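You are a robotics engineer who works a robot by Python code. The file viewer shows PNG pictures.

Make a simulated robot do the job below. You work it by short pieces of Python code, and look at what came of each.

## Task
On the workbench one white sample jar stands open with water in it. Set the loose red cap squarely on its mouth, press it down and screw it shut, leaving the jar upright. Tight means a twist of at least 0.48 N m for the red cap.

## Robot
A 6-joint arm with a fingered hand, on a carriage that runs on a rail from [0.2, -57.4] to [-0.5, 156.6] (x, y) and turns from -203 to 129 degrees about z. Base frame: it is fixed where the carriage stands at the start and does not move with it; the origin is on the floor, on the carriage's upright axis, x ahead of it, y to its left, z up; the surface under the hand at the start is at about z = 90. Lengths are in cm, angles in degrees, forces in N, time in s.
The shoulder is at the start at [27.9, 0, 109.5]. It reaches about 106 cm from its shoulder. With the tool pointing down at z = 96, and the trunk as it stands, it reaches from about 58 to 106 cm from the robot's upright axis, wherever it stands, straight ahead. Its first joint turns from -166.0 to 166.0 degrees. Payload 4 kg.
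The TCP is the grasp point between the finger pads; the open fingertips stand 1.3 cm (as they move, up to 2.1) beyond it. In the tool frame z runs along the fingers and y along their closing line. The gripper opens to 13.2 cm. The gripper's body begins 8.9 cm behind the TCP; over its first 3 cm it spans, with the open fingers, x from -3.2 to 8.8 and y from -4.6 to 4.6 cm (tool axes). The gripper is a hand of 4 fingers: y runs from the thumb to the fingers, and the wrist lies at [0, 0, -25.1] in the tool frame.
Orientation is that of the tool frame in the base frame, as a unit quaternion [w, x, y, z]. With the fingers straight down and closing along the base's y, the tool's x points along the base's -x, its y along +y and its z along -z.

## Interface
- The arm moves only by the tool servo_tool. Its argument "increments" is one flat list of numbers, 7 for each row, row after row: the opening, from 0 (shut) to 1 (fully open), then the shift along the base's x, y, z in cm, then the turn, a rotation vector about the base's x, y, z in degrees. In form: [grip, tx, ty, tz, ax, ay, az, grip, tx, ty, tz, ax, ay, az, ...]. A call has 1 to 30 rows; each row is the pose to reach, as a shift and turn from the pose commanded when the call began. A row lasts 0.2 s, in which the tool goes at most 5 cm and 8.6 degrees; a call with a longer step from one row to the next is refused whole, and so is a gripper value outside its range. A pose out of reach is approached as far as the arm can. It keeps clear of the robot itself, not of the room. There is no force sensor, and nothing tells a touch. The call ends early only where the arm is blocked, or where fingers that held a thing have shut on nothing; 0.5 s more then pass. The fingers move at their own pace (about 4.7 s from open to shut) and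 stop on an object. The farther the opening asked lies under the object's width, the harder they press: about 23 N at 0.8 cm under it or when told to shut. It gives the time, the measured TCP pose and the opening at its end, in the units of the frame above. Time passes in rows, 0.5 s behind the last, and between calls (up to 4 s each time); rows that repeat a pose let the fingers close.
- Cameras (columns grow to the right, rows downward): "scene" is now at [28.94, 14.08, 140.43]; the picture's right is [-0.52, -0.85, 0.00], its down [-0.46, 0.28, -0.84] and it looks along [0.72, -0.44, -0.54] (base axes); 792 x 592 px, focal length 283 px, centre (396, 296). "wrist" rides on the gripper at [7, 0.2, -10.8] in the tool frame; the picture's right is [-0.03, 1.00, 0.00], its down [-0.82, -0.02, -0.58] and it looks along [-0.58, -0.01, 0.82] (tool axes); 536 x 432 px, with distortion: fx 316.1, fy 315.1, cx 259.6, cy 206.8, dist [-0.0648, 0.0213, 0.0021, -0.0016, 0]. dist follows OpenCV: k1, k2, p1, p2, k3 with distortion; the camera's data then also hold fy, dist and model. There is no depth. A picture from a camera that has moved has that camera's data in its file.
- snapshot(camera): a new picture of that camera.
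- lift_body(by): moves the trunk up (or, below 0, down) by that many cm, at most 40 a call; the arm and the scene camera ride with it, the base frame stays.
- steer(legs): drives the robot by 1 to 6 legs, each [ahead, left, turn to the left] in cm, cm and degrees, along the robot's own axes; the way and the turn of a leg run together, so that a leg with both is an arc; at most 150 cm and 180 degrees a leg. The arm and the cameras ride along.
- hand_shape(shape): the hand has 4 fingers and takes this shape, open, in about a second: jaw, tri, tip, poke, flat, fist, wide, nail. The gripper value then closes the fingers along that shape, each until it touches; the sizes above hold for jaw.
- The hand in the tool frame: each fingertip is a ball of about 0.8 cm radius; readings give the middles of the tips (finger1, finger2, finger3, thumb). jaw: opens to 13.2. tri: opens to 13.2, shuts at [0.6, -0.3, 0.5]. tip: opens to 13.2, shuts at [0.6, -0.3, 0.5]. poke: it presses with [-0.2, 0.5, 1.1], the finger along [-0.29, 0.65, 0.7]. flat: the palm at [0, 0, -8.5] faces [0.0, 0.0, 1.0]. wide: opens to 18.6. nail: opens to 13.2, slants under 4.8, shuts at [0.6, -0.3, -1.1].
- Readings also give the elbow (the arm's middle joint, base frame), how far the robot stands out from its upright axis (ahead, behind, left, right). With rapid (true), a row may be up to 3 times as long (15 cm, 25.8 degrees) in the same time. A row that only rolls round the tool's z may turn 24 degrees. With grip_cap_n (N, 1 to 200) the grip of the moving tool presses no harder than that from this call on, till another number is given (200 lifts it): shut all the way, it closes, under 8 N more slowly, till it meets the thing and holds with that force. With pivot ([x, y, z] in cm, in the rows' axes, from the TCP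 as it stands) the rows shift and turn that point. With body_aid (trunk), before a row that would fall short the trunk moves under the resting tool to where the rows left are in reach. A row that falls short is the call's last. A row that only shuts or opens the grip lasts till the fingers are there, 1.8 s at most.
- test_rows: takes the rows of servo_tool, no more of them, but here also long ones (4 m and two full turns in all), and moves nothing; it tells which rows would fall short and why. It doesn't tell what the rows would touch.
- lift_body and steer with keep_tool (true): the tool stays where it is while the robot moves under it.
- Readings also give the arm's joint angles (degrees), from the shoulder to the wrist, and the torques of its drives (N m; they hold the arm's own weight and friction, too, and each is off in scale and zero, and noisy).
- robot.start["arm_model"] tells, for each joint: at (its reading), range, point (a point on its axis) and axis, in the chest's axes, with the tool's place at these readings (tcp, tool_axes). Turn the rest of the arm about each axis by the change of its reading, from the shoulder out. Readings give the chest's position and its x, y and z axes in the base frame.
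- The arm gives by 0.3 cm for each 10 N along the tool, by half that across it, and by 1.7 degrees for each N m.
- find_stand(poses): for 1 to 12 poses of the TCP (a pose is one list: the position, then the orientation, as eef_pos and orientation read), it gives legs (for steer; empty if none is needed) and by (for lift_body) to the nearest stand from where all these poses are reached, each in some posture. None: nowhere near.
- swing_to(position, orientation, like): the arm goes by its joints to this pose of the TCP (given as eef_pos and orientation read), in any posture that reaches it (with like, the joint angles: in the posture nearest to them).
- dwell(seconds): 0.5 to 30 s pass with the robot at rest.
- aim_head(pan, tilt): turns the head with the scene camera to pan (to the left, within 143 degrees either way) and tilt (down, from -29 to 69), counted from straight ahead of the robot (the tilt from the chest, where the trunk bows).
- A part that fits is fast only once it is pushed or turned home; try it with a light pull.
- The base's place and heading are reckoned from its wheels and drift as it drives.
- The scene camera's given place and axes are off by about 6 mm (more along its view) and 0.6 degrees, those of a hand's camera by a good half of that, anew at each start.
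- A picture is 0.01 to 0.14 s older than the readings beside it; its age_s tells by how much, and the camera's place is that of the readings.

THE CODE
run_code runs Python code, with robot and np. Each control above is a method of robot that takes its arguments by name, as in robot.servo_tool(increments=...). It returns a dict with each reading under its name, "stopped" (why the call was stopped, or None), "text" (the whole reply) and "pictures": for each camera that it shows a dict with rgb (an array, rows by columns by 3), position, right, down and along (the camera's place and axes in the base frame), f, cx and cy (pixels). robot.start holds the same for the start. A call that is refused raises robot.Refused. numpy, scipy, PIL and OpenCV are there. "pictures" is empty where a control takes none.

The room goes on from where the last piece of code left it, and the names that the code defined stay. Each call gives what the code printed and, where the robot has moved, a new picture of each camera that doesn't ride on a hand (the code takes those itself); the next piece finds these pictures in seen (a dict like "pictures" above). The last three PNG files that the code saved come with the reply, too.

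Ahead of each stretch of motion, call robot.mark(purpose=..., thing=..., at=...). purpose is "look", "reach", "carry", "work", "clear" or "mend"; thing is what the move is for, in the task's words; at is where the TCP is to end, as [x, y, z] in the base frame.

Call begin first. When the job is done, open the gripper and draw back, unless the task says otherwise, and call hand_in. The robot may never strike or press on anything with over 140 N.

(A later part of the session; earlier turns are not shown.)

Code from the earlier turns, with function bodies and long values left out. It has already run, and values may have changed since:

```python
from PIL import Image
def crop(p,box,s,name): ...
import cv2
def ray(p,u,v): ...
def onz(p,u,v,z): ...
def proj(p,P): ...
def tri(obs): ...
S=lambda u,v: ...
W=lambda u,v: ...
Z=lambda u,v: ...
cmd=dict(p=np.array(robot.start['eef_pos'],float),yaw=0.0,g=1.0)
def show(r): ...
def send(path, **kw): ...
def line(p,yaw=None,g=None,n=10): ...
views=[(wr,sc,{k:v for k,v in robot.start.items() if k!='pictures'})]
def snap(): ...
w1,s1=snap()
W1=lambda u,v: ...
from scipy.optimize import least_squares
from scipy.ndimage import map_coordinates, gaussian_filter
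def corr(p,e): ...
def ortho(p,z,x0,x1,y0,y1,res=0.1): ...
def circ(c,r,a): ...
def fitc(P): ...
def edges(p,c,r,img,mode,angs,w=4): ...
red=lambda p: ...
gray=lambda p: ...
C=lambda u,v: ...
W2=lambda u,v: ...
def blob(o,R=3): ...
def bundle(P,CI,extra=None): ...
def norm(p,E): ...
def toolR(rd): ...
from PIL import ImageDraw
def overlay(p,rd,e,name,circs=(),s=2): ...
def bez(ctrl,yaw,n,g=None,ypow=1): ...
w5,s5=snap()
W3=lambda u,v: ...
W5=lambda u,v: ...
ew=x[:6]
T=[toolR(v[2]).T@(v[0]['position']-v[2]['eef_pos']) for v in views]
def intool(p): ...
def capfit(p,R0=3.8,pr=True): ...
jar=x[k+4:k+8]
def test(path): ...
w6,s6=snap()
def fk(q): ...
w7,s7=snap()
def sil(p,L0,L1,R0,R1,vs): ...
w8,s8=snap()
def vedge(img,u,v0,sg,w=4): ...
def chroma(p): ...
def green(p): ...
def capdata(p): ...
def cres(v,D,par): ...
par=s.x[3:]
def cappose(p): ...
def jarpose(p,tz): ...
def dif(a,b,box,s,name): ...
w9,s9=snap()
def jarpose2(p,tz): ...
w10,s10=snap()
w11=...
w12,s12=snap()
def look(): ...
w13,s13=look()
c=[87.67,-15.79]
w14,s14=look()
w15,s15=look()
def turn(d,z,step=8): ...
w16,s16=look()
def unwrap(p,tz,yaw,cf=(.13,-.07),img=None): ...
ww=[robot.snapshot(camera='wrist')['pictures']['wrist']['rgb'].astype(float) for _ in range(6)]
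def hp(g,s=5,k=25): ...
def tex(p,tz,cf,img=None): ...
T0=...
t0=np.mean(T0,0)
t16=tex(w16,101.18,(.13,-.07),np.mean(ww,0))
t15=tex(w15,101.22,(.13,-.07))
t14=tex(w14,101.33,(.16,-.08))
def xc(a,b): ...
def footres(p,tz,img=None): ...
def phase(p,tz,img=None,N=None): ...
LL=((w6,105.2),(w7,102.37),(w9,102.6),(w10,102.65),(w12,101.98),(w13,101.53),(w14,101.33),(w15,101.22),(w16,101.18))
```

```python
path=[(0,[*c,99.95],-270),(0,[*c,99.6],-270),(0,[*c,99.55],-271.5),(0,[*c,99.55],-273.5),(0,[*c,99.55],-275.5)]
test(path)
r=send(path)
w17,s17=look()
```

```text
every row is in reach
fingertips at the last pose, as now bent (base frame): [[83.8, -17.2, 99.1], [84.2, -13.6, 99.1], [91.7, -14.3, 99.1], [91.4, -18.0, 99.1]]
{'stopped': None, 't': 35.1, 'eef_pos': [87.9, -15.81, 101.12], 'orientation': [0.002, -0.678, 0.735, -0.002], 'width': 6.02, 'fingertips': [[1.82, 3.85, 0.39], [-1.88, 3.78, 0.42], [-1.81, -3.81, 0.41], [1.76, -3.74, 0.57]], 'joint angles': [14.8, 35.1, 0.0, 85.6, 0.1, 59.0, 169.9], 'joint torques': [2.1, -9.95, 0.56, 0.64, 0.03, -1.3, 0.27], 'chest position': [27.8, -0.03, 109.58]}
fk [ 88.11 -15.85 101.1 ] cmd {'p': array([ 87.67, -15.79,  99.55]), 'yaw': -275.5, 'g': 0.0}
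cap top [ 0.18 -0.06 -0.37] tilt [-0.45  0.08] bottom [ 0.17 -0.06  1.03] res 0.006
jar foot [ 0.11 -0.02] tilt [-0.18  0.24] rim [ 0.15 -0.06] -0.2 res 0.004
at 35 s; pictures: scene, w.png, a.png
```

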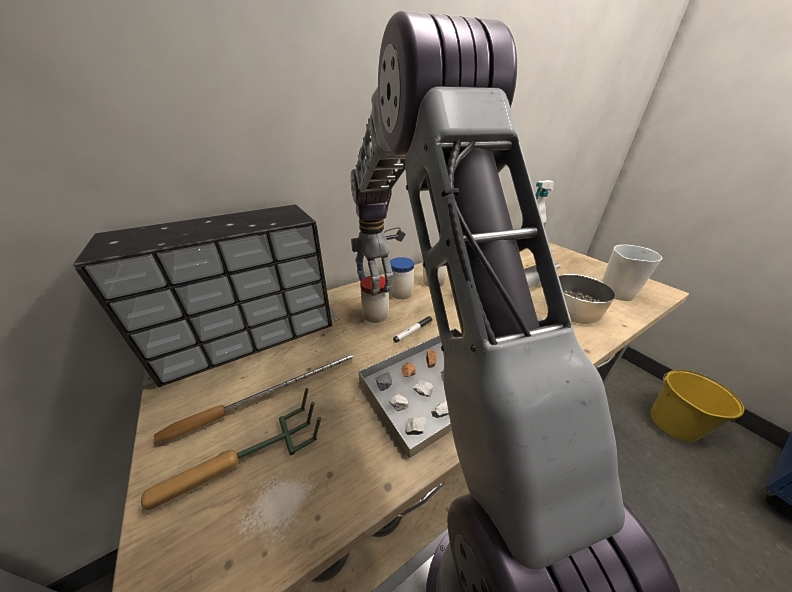

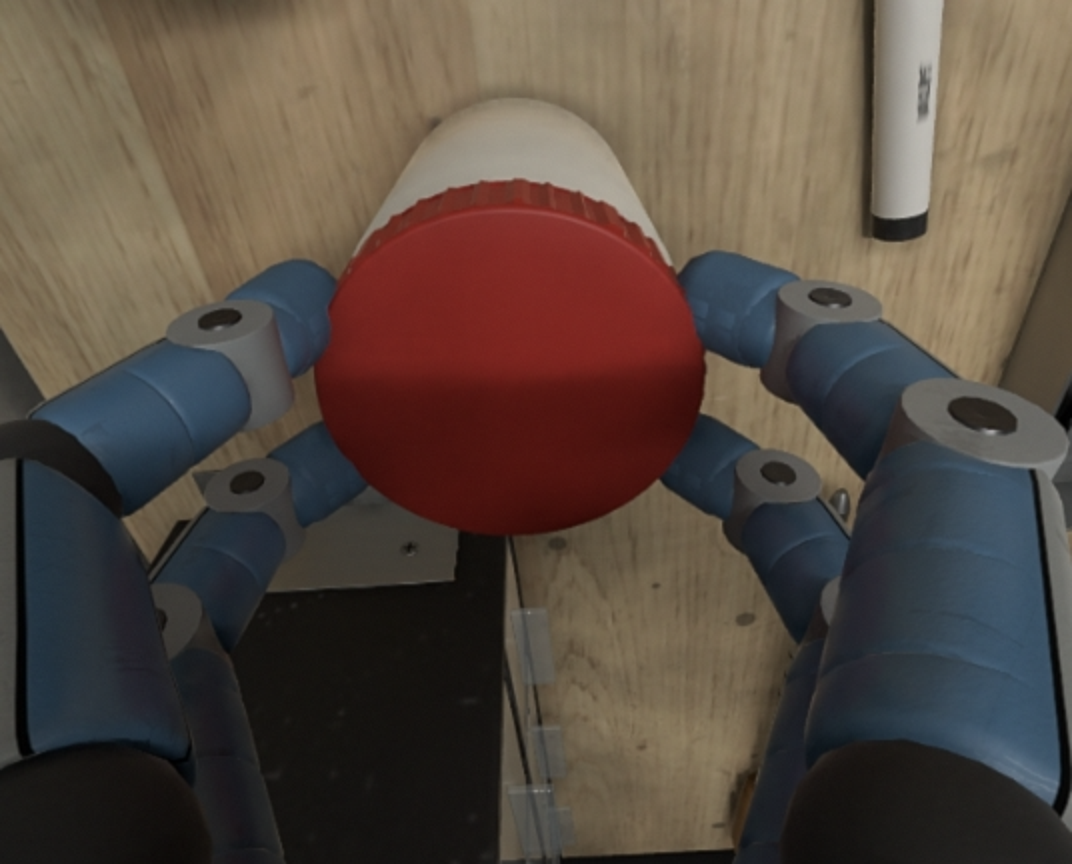

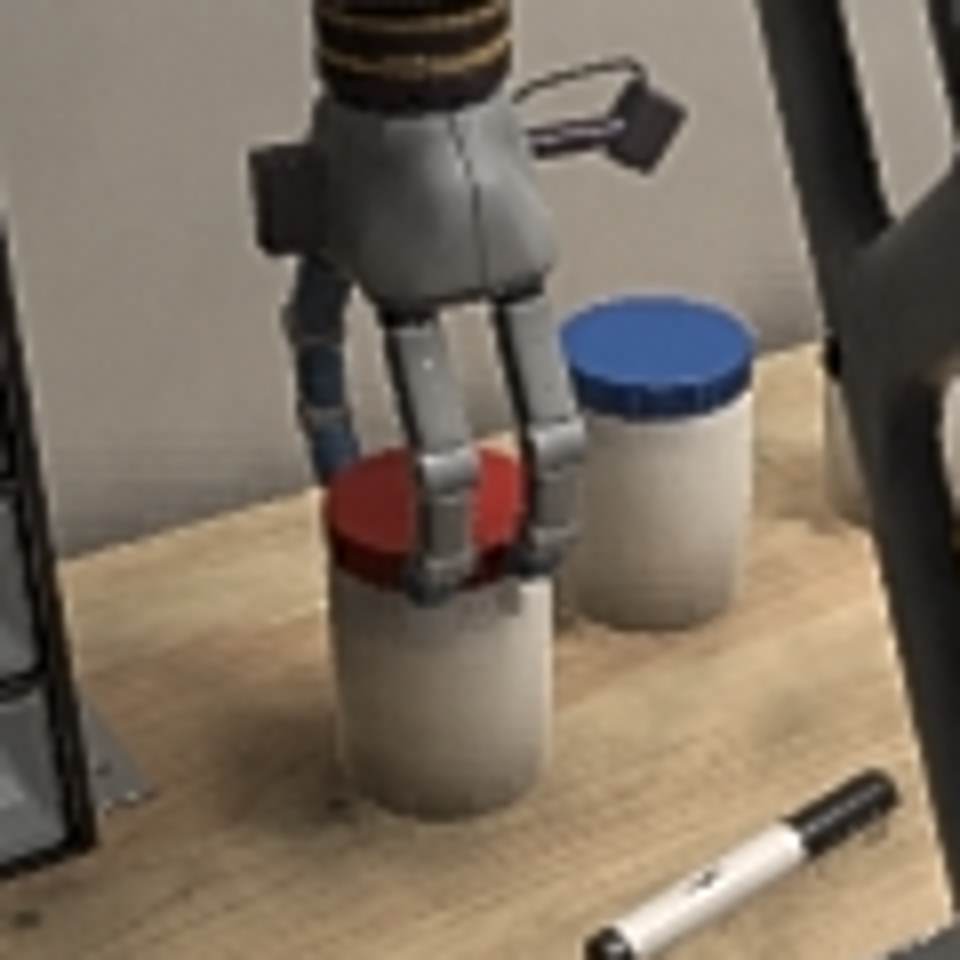

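```python
robot.mark(purpose='work',thing='red cap',at=[*c,101.25])
y0=cmd['yaw']; g=0.63; p=[87.70,-15.76,101.25]
path=[(0,[*c,100.4],y0),(0,p,y0),(g,p,y0)]+[(g,p,y0+d) for d in (14,37,60,83,106,120)]+[(g,p,y0+120),(0,p,y0+120)]
r=send(path)
w18,s18=look()
```

```text
{'stopped': None, 't': 39.8, 'eef_pos': [87.79, -15.87, 101.21], 'orientation': [0.001, 0.977, 0.211, -0.001], 'width': 6.14, 'fingertips': [[1.77, 3.87, 0.56], [-1.8, 3.89, 0.51], [-1.81, -3.89, 0.5], [1.91, -3.79, 0.47]], 'joint angles': [14.7, 34.9, 0.0, 85.7, -0.2, 59.4, 51.2], 'joint torques': [0.94, -37.77, 0.91, -6.36, -0.04, 0.26, -0.07], 'chest position': [27.87, -0.07, 109.63]}
fk [ 87.9  -15.8  101.26] cmd {'p': array([ 87.7 , -15.76, 101.25]), 'yaw': -155.5, 'g': 0.0}
cap top [ 0.12 -0.07  0.03] tilt [-5.93  0.72] bottom [-0.03 -0.06  1.43] res 0.017
jar foot [ 0.04 -0.06] tilt [-1.04 -0.26] rim [ 0.23 -0.01] -0.11 res 0.011
at 40 s; pictures: scene, w.png, a.png
```

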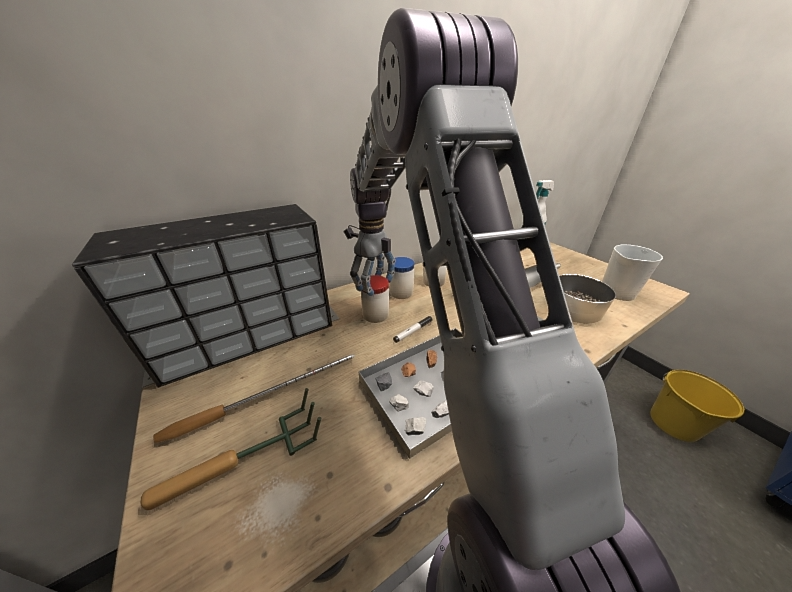

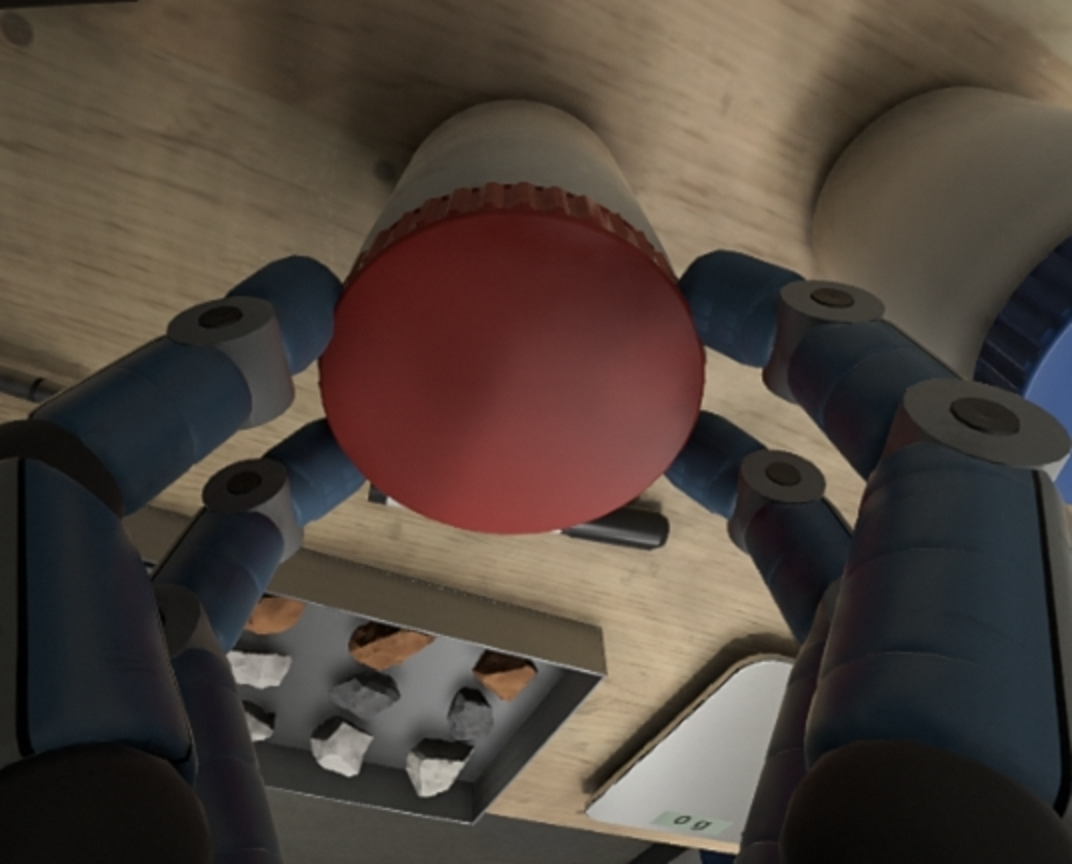

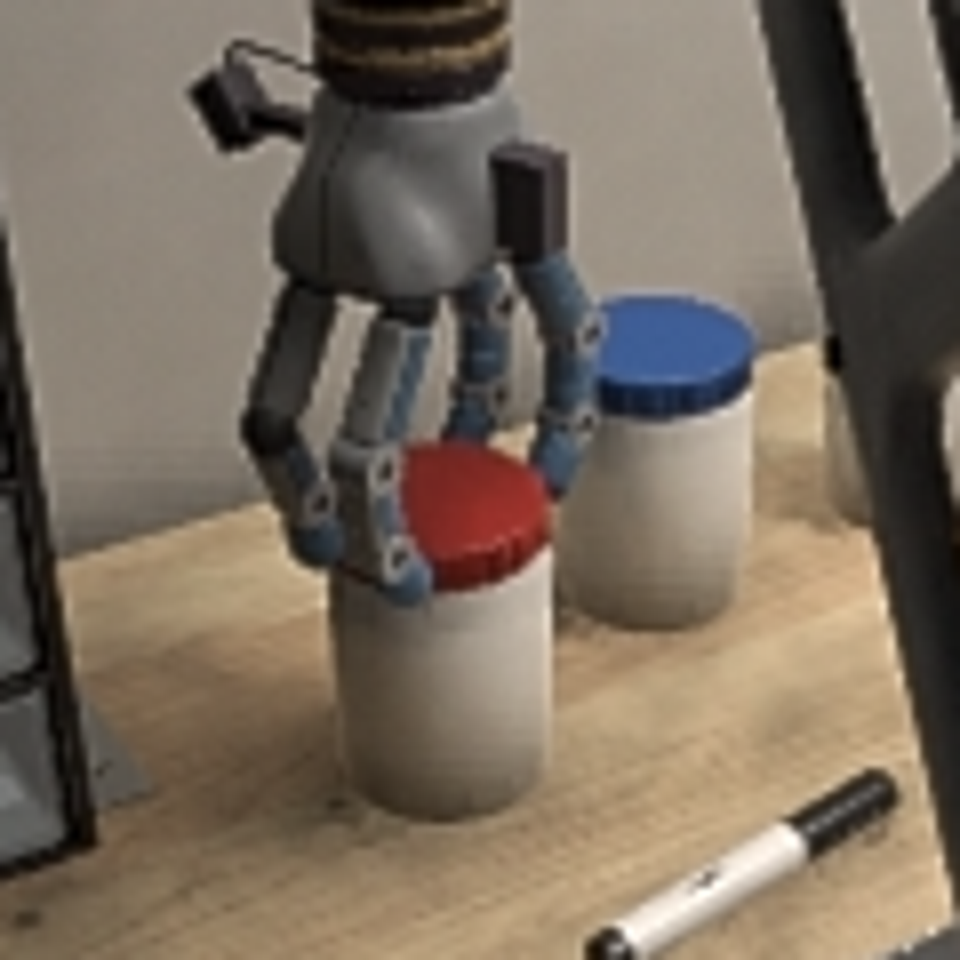

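```python
c=[87.58,-15.74]; y0=cmd['yaw']; z=99.05
def lag(r):
    R=toolR(r); y=np.degrees(np.arctan2(-R[0,1],R[1,1])); a=(y-cmd['yaw']+180)%360-180; q=r['joint angles']
    print('  lag',round(a,2),round(-90-q[0]-q[6]-.5*q[4]-cmd['yaw'],2),'tau',r['joint torques'][6],'F',round((r['joint torques'][1]+37.4)/.62,1))
r=send([(0,[87.66,-15.75,100.5],y0),(0,[87.62,-15.75,99.7],y0),(0,[*c,z],y0)]+[(0,[*c,z],y0-d) for d in (4,9,14,19,22)]); lag(r)
w19,s19=look()
```

```text
{'stopped': None, 't': 41.7, 'eef_pos': [87.89, -15.78, 101.07], 'orientation': [0.0, 1.0, 0.031, 0.007], 'width': 6.12, 'fingertips': [[1.82, 3.89, 0.34], [-1.81, 3.87, 0.37], [-1.83, -3.86, 0.35], [1.89, -3.87, 0.38]], 'joint angles': [14.8, 34.9, 0.0, 86.3, 0.2, 58.1, 71.6], 'joint torques': [1.9, -2.2, 1.12, 3.64, 0.23, -0.04, 0.41], 'chest position': [27.77, -0.04, 109.6]}
  lag 1.05 1.0 tau 0.41 F 56.8
fk [ 88.05 -15.8  100.9 ] cmd {'p': array([ 87.58, -15.74,  99.05]), 'yaw': -177.5, 'g': 0.0}
cap top [ 0.13 -0.09 -0.12] tilt [-7.03 -0.09] bottom [-0.04 -0.09  1.28] res 0.016
jar foot [-0.11 -0.07] tilt [-1.54 -0.41] rim [0.18 0.  ] -0.25 res 0.009
at 42 s; pictures: scene, w.png, a.png
```

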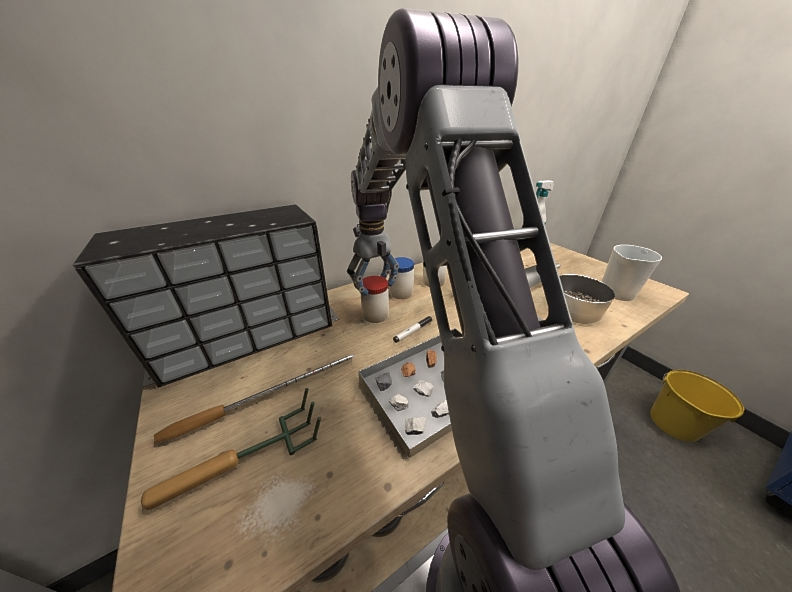

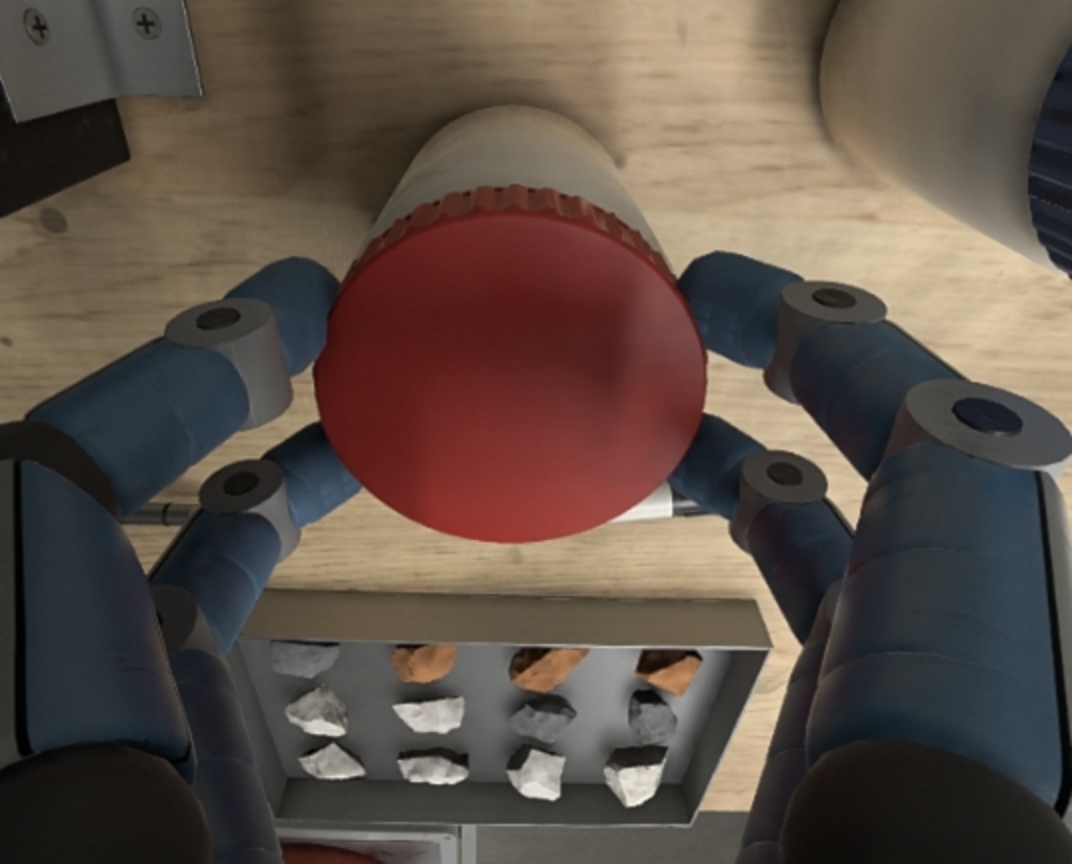

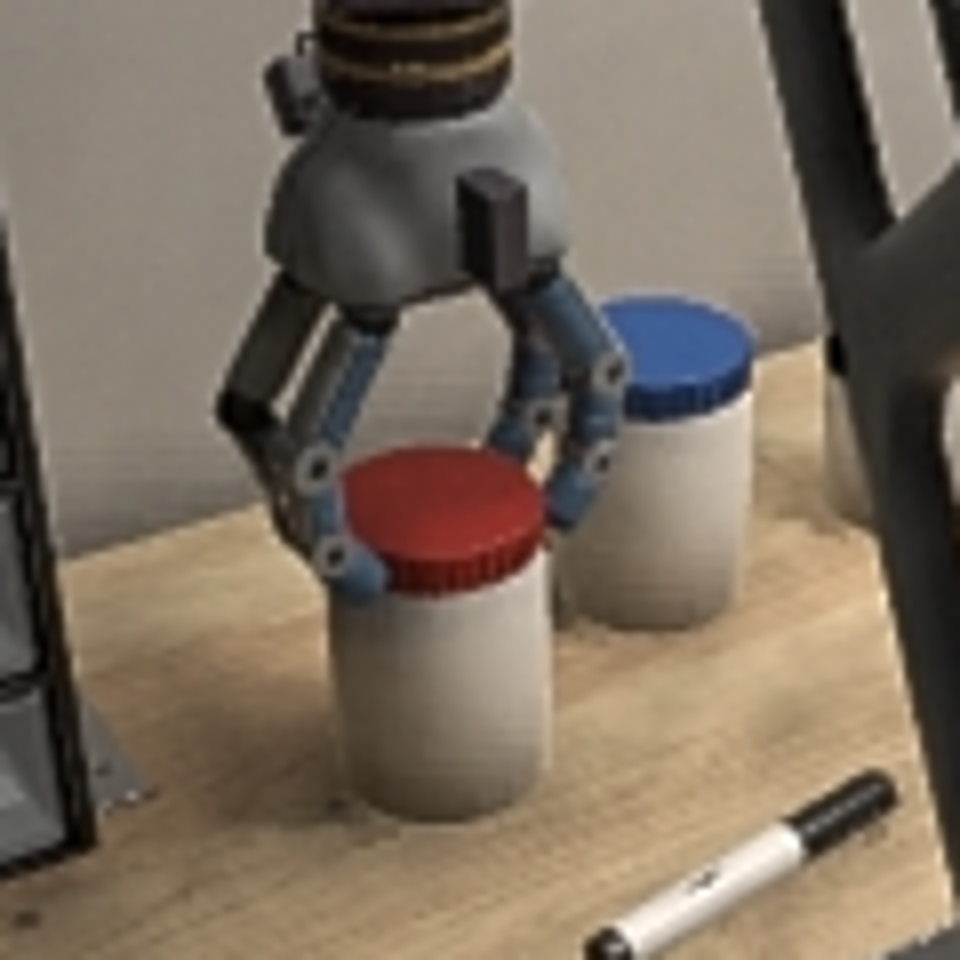

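```python
def sedge(p):
    a=p['rgb'].astype(float); G=gaussian_filter(a[...,1],.5); Y=gaussian_filter(a.mean(2),.5)
    def e(img,us,v0,sg,w=2.5):
        s=np.arange(v0-w,v0+w,.02); V=np.mean([map_coordinates(img,[s,np.full(len(s),u)],order=3) for u in us],0); g=np.clip(sg*np.gradient(V),0,None); g=np.clip(g-.3*g.max(),0,None); return (g*s).sum()/g.sum()
    return np.array([e(G,[374,375,376],275,-1),e(G,[375,376,377],293.5,1),e(a[...,0],[400,401,402,403],256.5,-1),e(a[...,0],[400,401,402,403],272,1),e(Y,[374,375,376,377],322,1)])
for n,p in (('13',s13),('14',s14),('15',s15),('18',s18),('19',s19)):
    v=sedge(p); print(n,v,'rel',v[[0,1,4]]-v[2:4].mean())
# camera height over the bench from the wrist pictures, and the cap's depth from its size
def capdepth(p):
    q,far,near,bot=capdata(p); E=edges(q,[.15,-.08,-.3],3.8,green(p),'rise',np.r_[np.arange(145,216,3.),96,98,100,102,258,260,262,264],6)
    xy=norm(q,E); d=q['along']+xy[:,:1]*q['right']+xy[:,1:]*q['down']; xb=norm(q,bot); db=q['along']+xb[:,:1]*q['right']+xb[:,1:]*q['down']; o=q['position']
    def f(v):
        Q=o+d*((v[2]-o[2])/d[:,2:]); B=o+db*((v[2]+1.4-o[2])/db[:,2:])
        return np.r_[np.linalg.norm(Q[:,:2]-v[:2],axis=1)-3.8,.5*(np.linalg.norm(B[:,:2]-v[:2],axis=1)-par[1])]
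    return least_squares(f,[.15,-.08,-.3],loss='soft_l1',f_scale=.01).x
for v in views[-7:]:
    w,s,rd=v; zs=[rd['eef_pos'][2],fk(rd['joint angles'])[0][2]-.05+60*rd['chest axes'][0][2],w['position'][2]-(toolR(rd)@np.mean(T,0))[2]]; cd=capdepth(w)
    print(np.array(zs),cd,'cap top z',round(np.mean(zs)-cd[2],2),'F',round((rd['joint torques'][1]+37.4)/.62))
dif(s15,s19,(340,230,420,335),8,'a.png')
```

```text
13 [274.52 293.09 256.54 272.19 322.53] rel [10.15 28.73 58.16]
14 [274.79 293.51 256.54 272.2  322.57] rel [10.42 29.14 58.2 ]
15 [275.13 293.53 256.54 272.22 322.48] rel [10.75 29.15 58.1 ]
18 [273.79 293.5  256.54 272.22 322.46] rel [ 9.41 29.12 58.09]
19 [275.37 293.76 256.68 272.35 322.49] rel [10.86 29.24 57.97]
[101.56 101.49 101.54] [ 0.17 -0.07 -0.27] cap top z 101.8 F 16
[101.25 101.32 101.34] [ 0.17 -0.09 -0.26] cap top z 101.57 F 11
[101.25 101.15 101.18] [ 0.19 -0.1  -0.33] cap top z 101.52 F 18
[101.23 101.12 101.19] [ 0.18 -0.09 -0.34] cap top z 101.51 F 25
[101.12 101.11 101.16] [ 0.17 -0.05 -0.39] cap top z 101.52 F 44
[101.21 101.21 101.24] [ 0.09  0.   -0.3 ] cap top z 101.52 F -1
[101.07 100.92 101.06] [ 0.12 -0.04 -0.58] cap top z 101.59 F 57
at 42 s; pictures: a.png
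```

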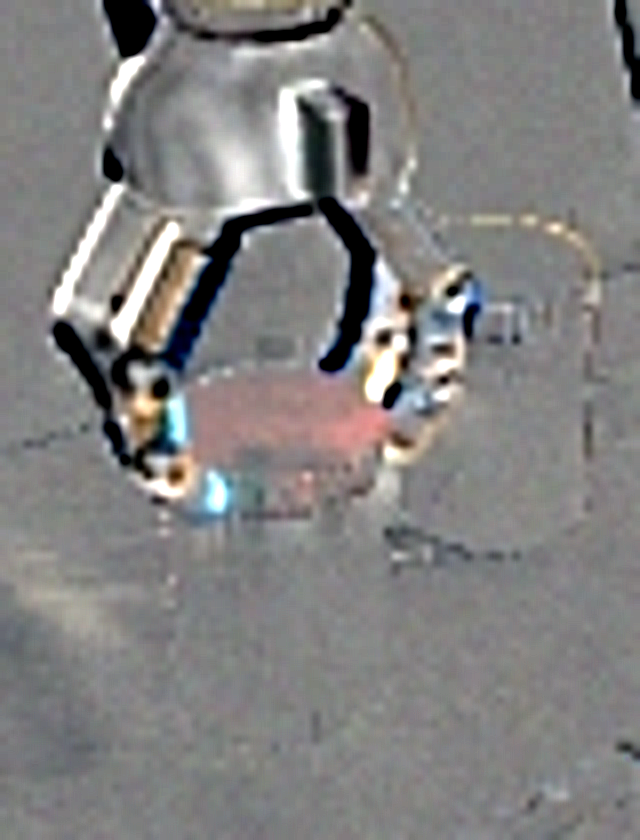

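```python
J=np.array([87.6,-16.0])
def ov2(p,box,s,circs,name,e=None):
    q=corr(p,ew if e is None else e); im=Image.fromarray(p['rgb']).crop(box); im=im.resize((im.width*s,im.height*s),Image.BICUBIC); d=ImageDraw.Draw(im)
    for cc,col in circs:
        U=proj(q,circ(cc[:3],cc[3],np.radians(np.arange(0,361,4.))))
        for u in U: d.point(tuple((u-box[:2]+.5)*s-.5),fill=col)
    im.save(name)
cs=[([*jar[:2],z,3.94],col) for z,col in ((100.1,(255,0,0)),(99.6,(0,255,0)),(99.1,(0,200,255)))]
ov2(w1,(95,235,205,315),10,cs,'w.png')
# silhouette radius against height in w1 (left and right)
q=corr(w1,ew); b=gaussian_filter(w1['rgb'][...,2].astype(float)/w1['rgb'].astype(float).sum(2),.5); o=q['position']; v=o[:2]-jar[:2]; D=np.linalg.norm(v); a=np.arctan2(v[1],v[0]); da=np.arccos(3.9/D)
for z in np.arange(97,100.9,.3):
    E=edges(q,[*jar[:2],z],3.85,b,'fall',np.degrees([a-da,a+da]),3); print(round(z,1),[round(float(np.linalg.norm(onz(q,*e,z)[:2]-jar[:2])),2) for e in E])
crop(s19,(345,262,405,312),16,'a.png')
crop(w5,(120,195,280,325),7,'b.png')
```

```text
code35:11: RuntimeWarning: invalid value encountered in divide
  q=corr(w1,ew); b=gaussian_filter(w1['rgb'][...,2].astype(float)/w1['rgb'].astype(float).sum(2),.5); o=q['position']; v=o[:2]-jar[:2]; D=np.linalg.norm(v); a=np.arctan2(v[1],v[0]); da=np.arccos(3.9/D)
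97.0 [3.49, 3.52]
97.3 [3.49, 3.52]
97.6 [3.5, 3.52]
97.9 [3.5, 3.53]
98.2 [3.5, 3.53]
98.5 [3.5, 3.53]
98.8 [3.51, 3.53]
99.1 [3.51, 3.54]
99.4 [3.51, 3.54]
99.7 [3.51, 3.54]
100.0 [3.51, 3.54]
100.3 [3.52, 3.54]
100.6 [3.52, 3.55]
100.9 [3.52, 3.55]
at 42 s; pictures: w.png, a.png, b.png
```

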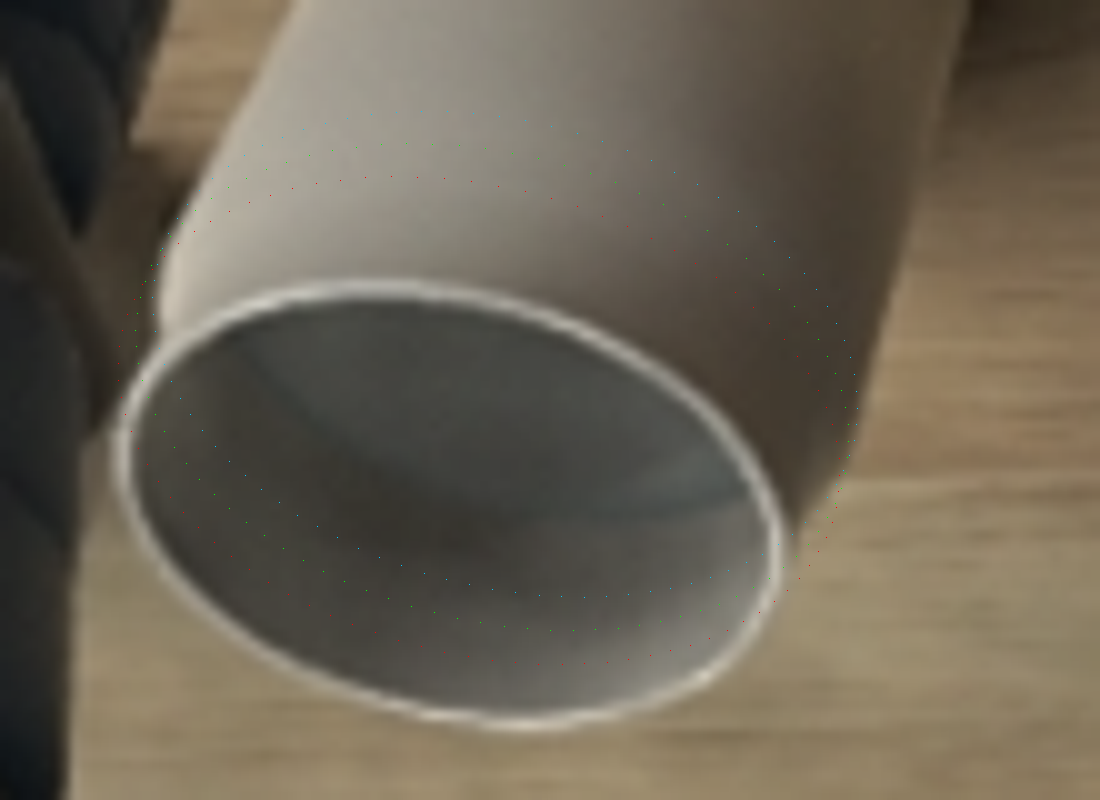

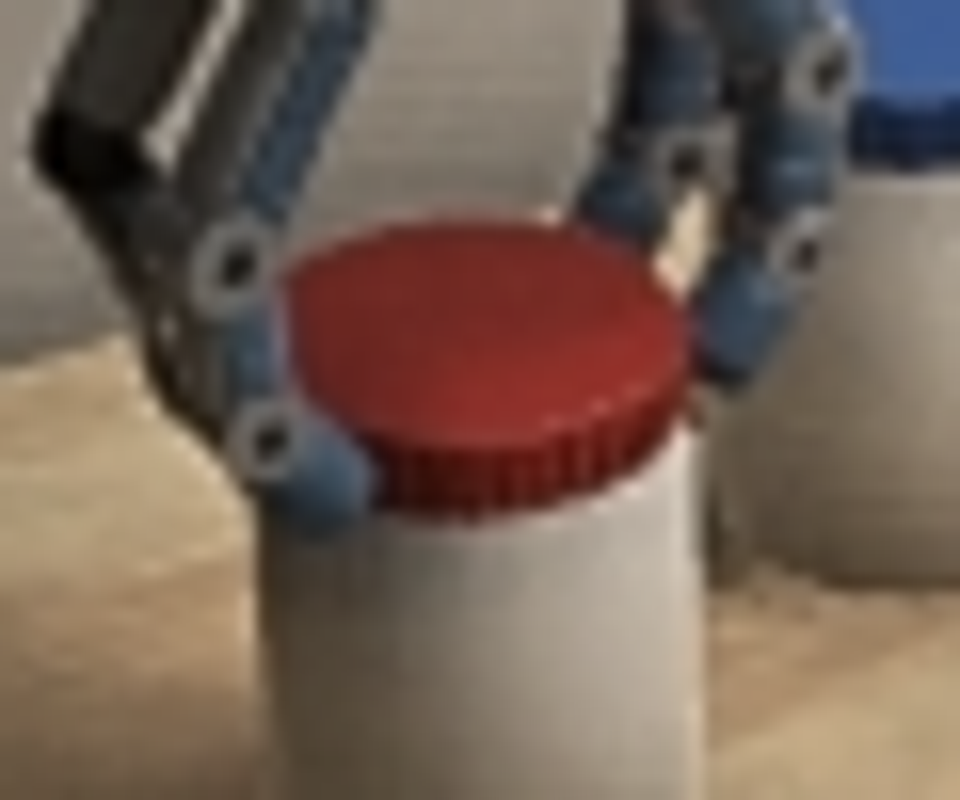

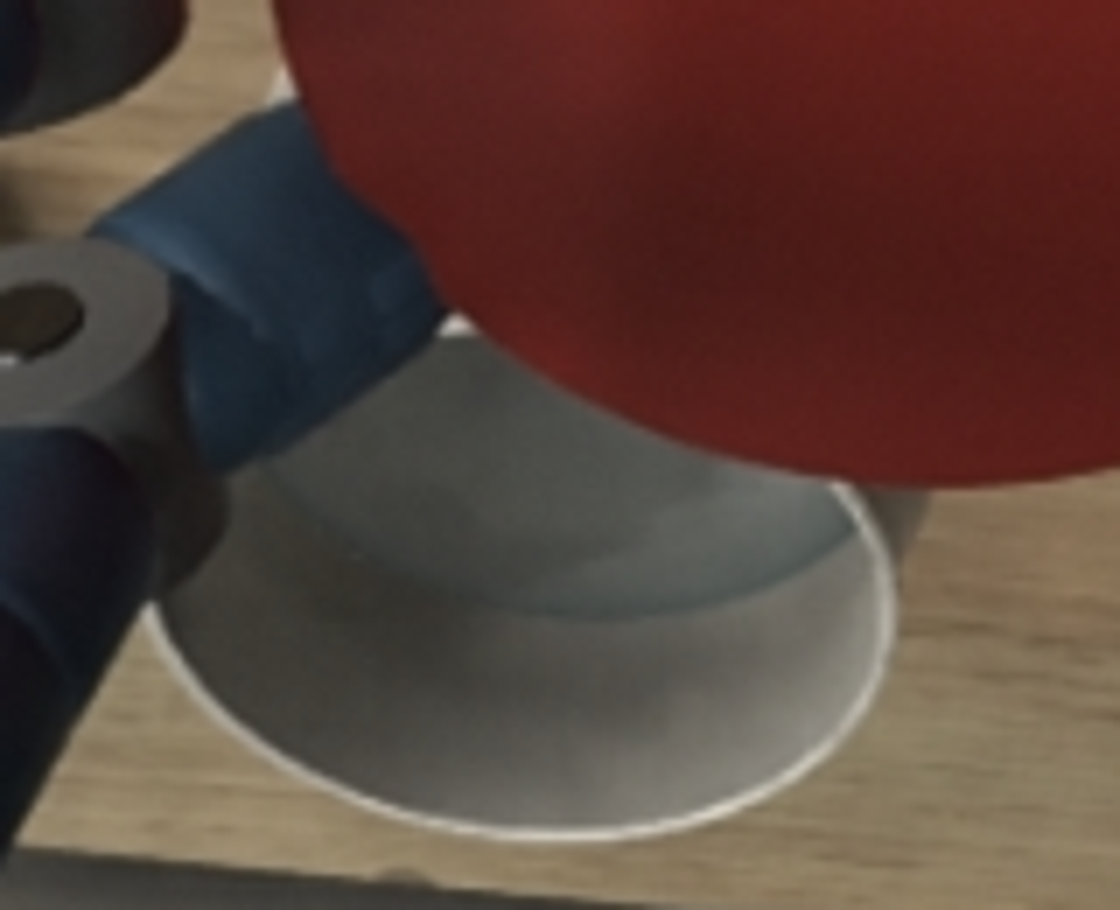

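```python
c=[87.55,-15.73]; y0=cmd['yaw']; z=98.55
r=send([(0,[*c,98.75],y0-2)]+[(0,[*c,z],y0-d) for d in (6,11,16,21,24)]); lag(r)
w20,s20=look(); print(capdepth(w20))
```

```text
{'stopped': None, 't': 43.2, 'eef_pos': [87.75, -15.85, 100.85], 'orientation': [0.002, 0.984, -0.179, 0.005], 'width': 6.12, 'fingertips': [[1.76, 3.85, 0.33], [-1.81, 3.87, 0.37], [-1.83, -3.86, 0.35], [1.88, -3.85, 0.36]], 'joint angles': [14.7, 35.0, 0.0, 86.2, -0.2, 58.2, 96.0], 'joint torques': [2.37, 5.51, 0.84, 5.65, 0.0, 0.17, 0.49], 'chest position': [27.76, -0.03, 109.6]}
  lag 0.88 0.9 tau 0.49 F 69.2
fk [ 88.05 -15.84 100.85] cmd {'p': array([ 87.55, -15.73,  98.55]), 'yaw': -201.5, 'g': 0.0}
cap top [ 0.09 -0.06  0.34] tilt [-11.67  -4.68] bottom [-0.19 -0.17  1.74] res 0.029
jar foot [-0.08 -0.1 ] tilt [-1.08 -0.31] rim [ 0.12 -0.05] -0.47 res 0.005
[ 0.11 -0.07 -0.64]
at 43 s; pictures: scene, w.png, a.png
```

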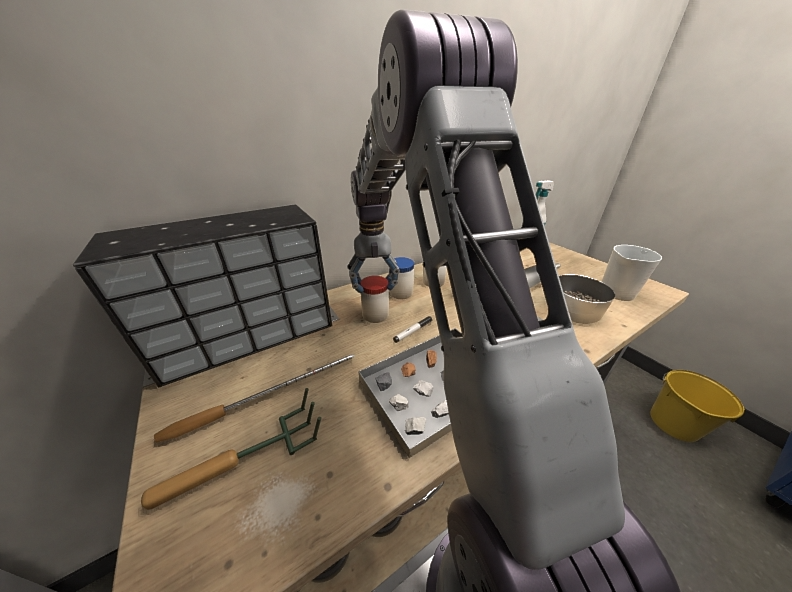

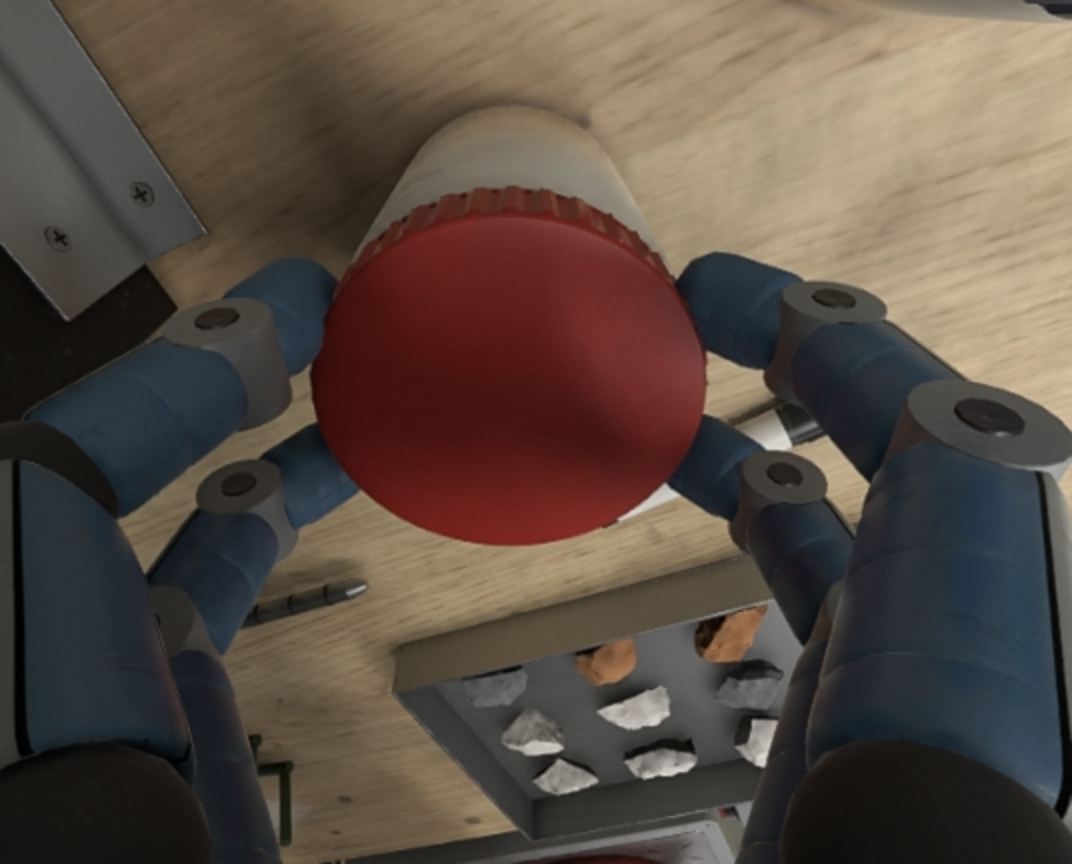

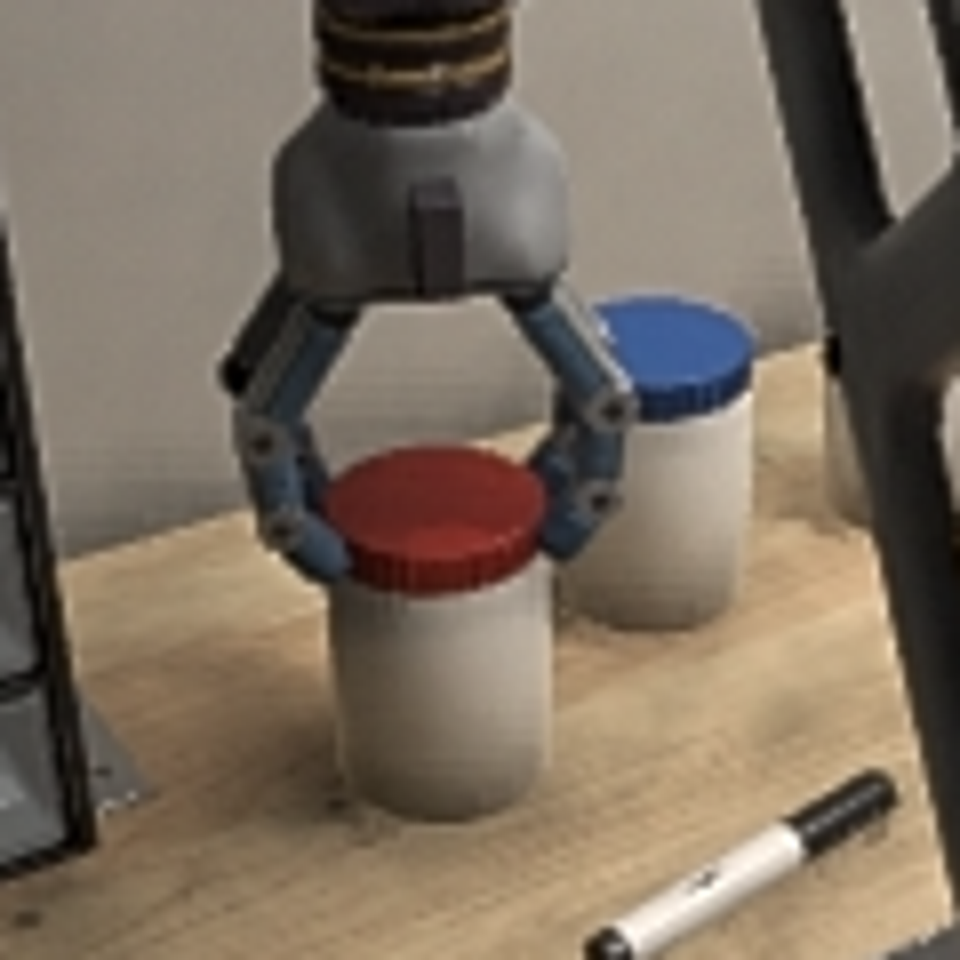

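```python
ww20=np.mean([robot.snapshot(camera='wrist')['pictures']['wrist']['rgb'].astype(float) for _ in range(8)],0)
for p,tz,im in ((w13,101.53,None),(w14,101.33,None),(w15,101.2,None),(w16,101.18,None),(w17,101.12,None),(w18,101.22,None),(w19,101.0,None),(w20,100.88,None),(w20,100.88,ww20)): print(phase(p,tz,im,48),'|',phase(p,tz,im))
t=[cv2.resize(hp(im.astype(float).mean(2),3,22)[42:112,175:340],None,fx=4,fy=4,interpolation=cv2.INTER_CUBIC) for im in (w15['rgb'],w18['rgb'],w19['rgb'],ww20,w16['rgb'],w17['rgb'])]
Image.fromarray(np.vstack([np.hstack(t[i:i+2]) for i in (0,2,4)])).save('w.png')
def sedge2(p):
    a=p['rgb'].astype(float); B=gaussian_filter(a[...,2]-.6*a[...,0],.5)
    def e(img,vs,u0,sg,w=2.5):
        s=np.arange(u0-w,u0+w,.02); V=np.mean([map_coordinates(img,[np.full(len(s),v),s],order=3) for v in vs],0); g=np.clip(sg*np.gradient(V),0,None); g=np.clip(g-.3*g.max(),0,None); return (g*s).sum()/g.sum()
    return np.array([e(B,range(304,312),389,-1),e(gaussian_filter(a[...,0],.5),range(298,306),361.5,-1),e(B,range(280,290),413,-1)])
for i,v in enumerate(views[6:]):
    e=sedge2(v[1]); print(i+6,e[:2]-e[2],round(sedge(v[1])[4]-sedge(v[1])[2:4].mean(),2))
```

```text
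N 48 amp 0.0035 phase 1.26 sd 0.0050 | N 48 amp 0.0035 phase 1.26 sd 0.0050
N 48 amp 0.0071 phase -2.91 sd 0.0192 | N 46 amp 0.0095 phase -2.27 sd 0.0192
N 48 amp 0.0015 phase -0.33 sd 0.0051 | N 40 amp 0.0023 phase -3.09 sd 0.0051
N 48 amp 0.0032 phase -0.63 sd 0.0094 | N 27 amp 0.0057 phase 6.28 sd 0.0094
N 48 amp 0.0029 phase -2.25 sd 0.0078 | N 38 amp 0.0043 phase 1.73 sd 0.0078
N 48 amp 0.0019 phase -1.26 sd 0.0047 | N 58 amp 0.0028 phase -1.14 sd 0.0047
N 48 amp 0.0031 phase 1.46 sd 0.0056 | N 47 amp 0.0032 phase 1.57 sd 0.0056
N 48 amp 0.0028 phase -2.82 sd 0.0110 | N 16 amp 0.0070 phase 10.53 sd 0.0110
N 48 amp 0.0024 phase -2.47 sd 0.0102 | N 16 amp 0.0066 phase 10.14 sd 0.0102
6 [-24.1  -51.92] 58.15
7 [-24.27 -51.85] 58.16
8 [-24.05 -51.88] 58.15
9 [-24.02 -51.88] 58.15
10 [-24.06 -51.91] 58.15
11 [-24.4  -51.97] 58.16
12 [-24.36 -51.96] 58.14
13 [-24.6  -52.05] 58.16
14 [-24.89 -52.52] 58.2
15 [-24.96 -52.86] 58.1
16 [-24.77 -52.32] 58.02
17 [-24.76 -52.3 ] 57.93
18 [-24.9  -52.34] 58.09
19 [-24.62 -52.48] 57.97
20 [-24.76 -52.53] 57.95
at 43 s; pictures: w.png
```

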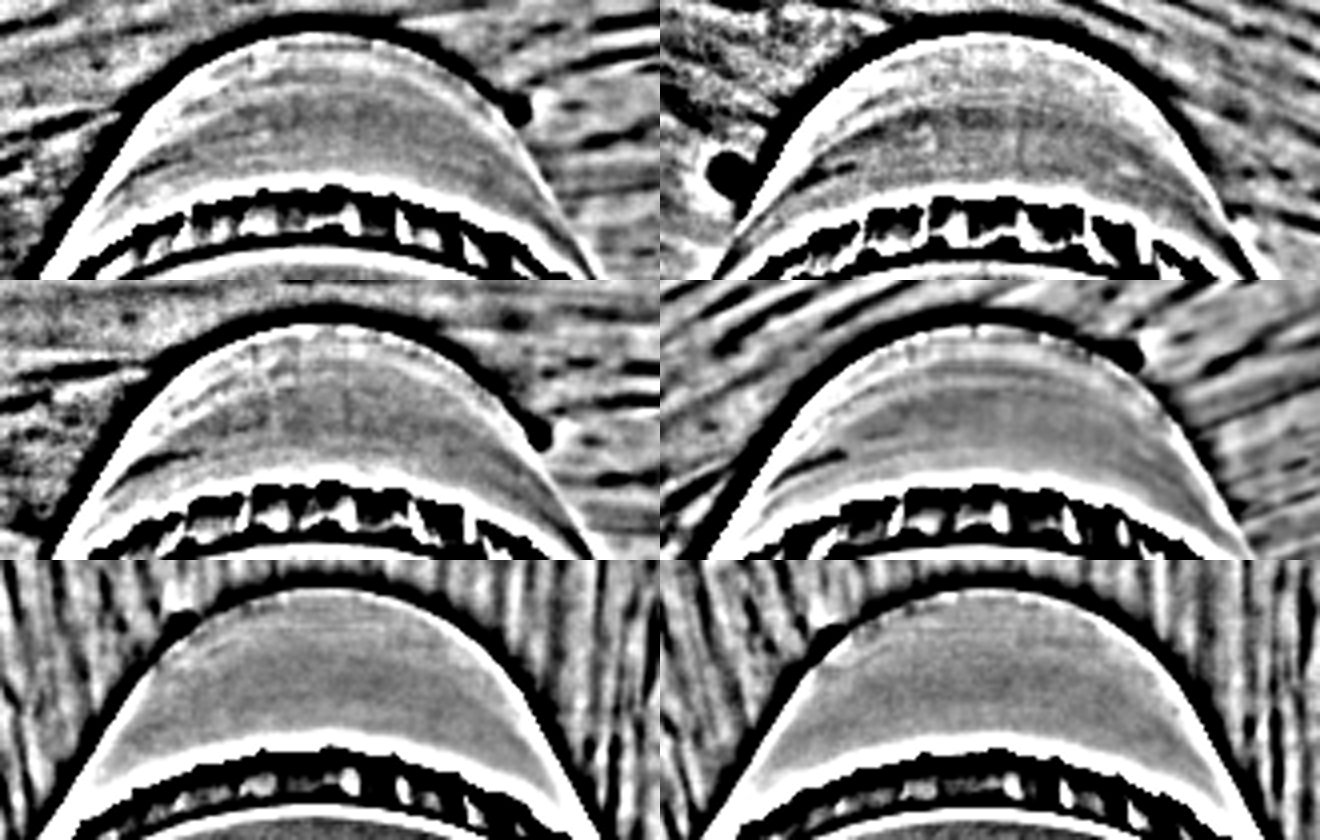

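```python
c=[87.51,-15.70]; y0=cmd['yaw']; z=97.9
r=send([(0,[87.53,-15.72,98.2],y0),(0,[*c,z],y0-2)]+[(0,[*c,z],y0-d) for d in (6,11,16,21,24)]); lag(r)
w21,s21=look(); print(capdepth(w21)); print(phase(w21,100.8,None,48))
```

```text
{'stopped': None, 't': 45.0, 'eef_pos': [87.93, -15.89, 100.71], 'orientation': [0.0, 0.927, -0.376, 0.01], 'width': 6.07, 'fingertips': [[1.81, 3.91, 0.34], [-1.81, 3.87, 0.37], [-1.83, -3.86, 0.27], [1.87, -3.81, 0.47]], 'joint angles': [14.7, 35.0, 0.0, 86.5, -0.1, 57.5, 119.6], 'joint torques': [2.08, 13.99, 0.57, 8.88, 0.37, 0.27, 0.67], 'chest position': [27.73, -0.04, 109.61]}
  lag 1.35 1.25 tau 0.67 F 82.9
fk [ 88.15 -15.83 100.68] cmd {'p': array([ 87.51, -15.7 ,  97.9 ]), 'yaw': -225.5, 'g': 0.0}
cap top [-0.01 -0.11  0.42] tilt [-8.18  1.75] bottom [-0.21 -0.07  1.82] res 0.032
jar foot [-0.14  0.01] tilt [-1.22  0.27] rim [ 0.09 -0.04] -0.61 res 0.005
[ 0.03 -0.09 -0.36]
N 48 amp 0.0060 phase 1.23 sd 0.0177
at 45 s; pictures: scene, w.png, a.png
```

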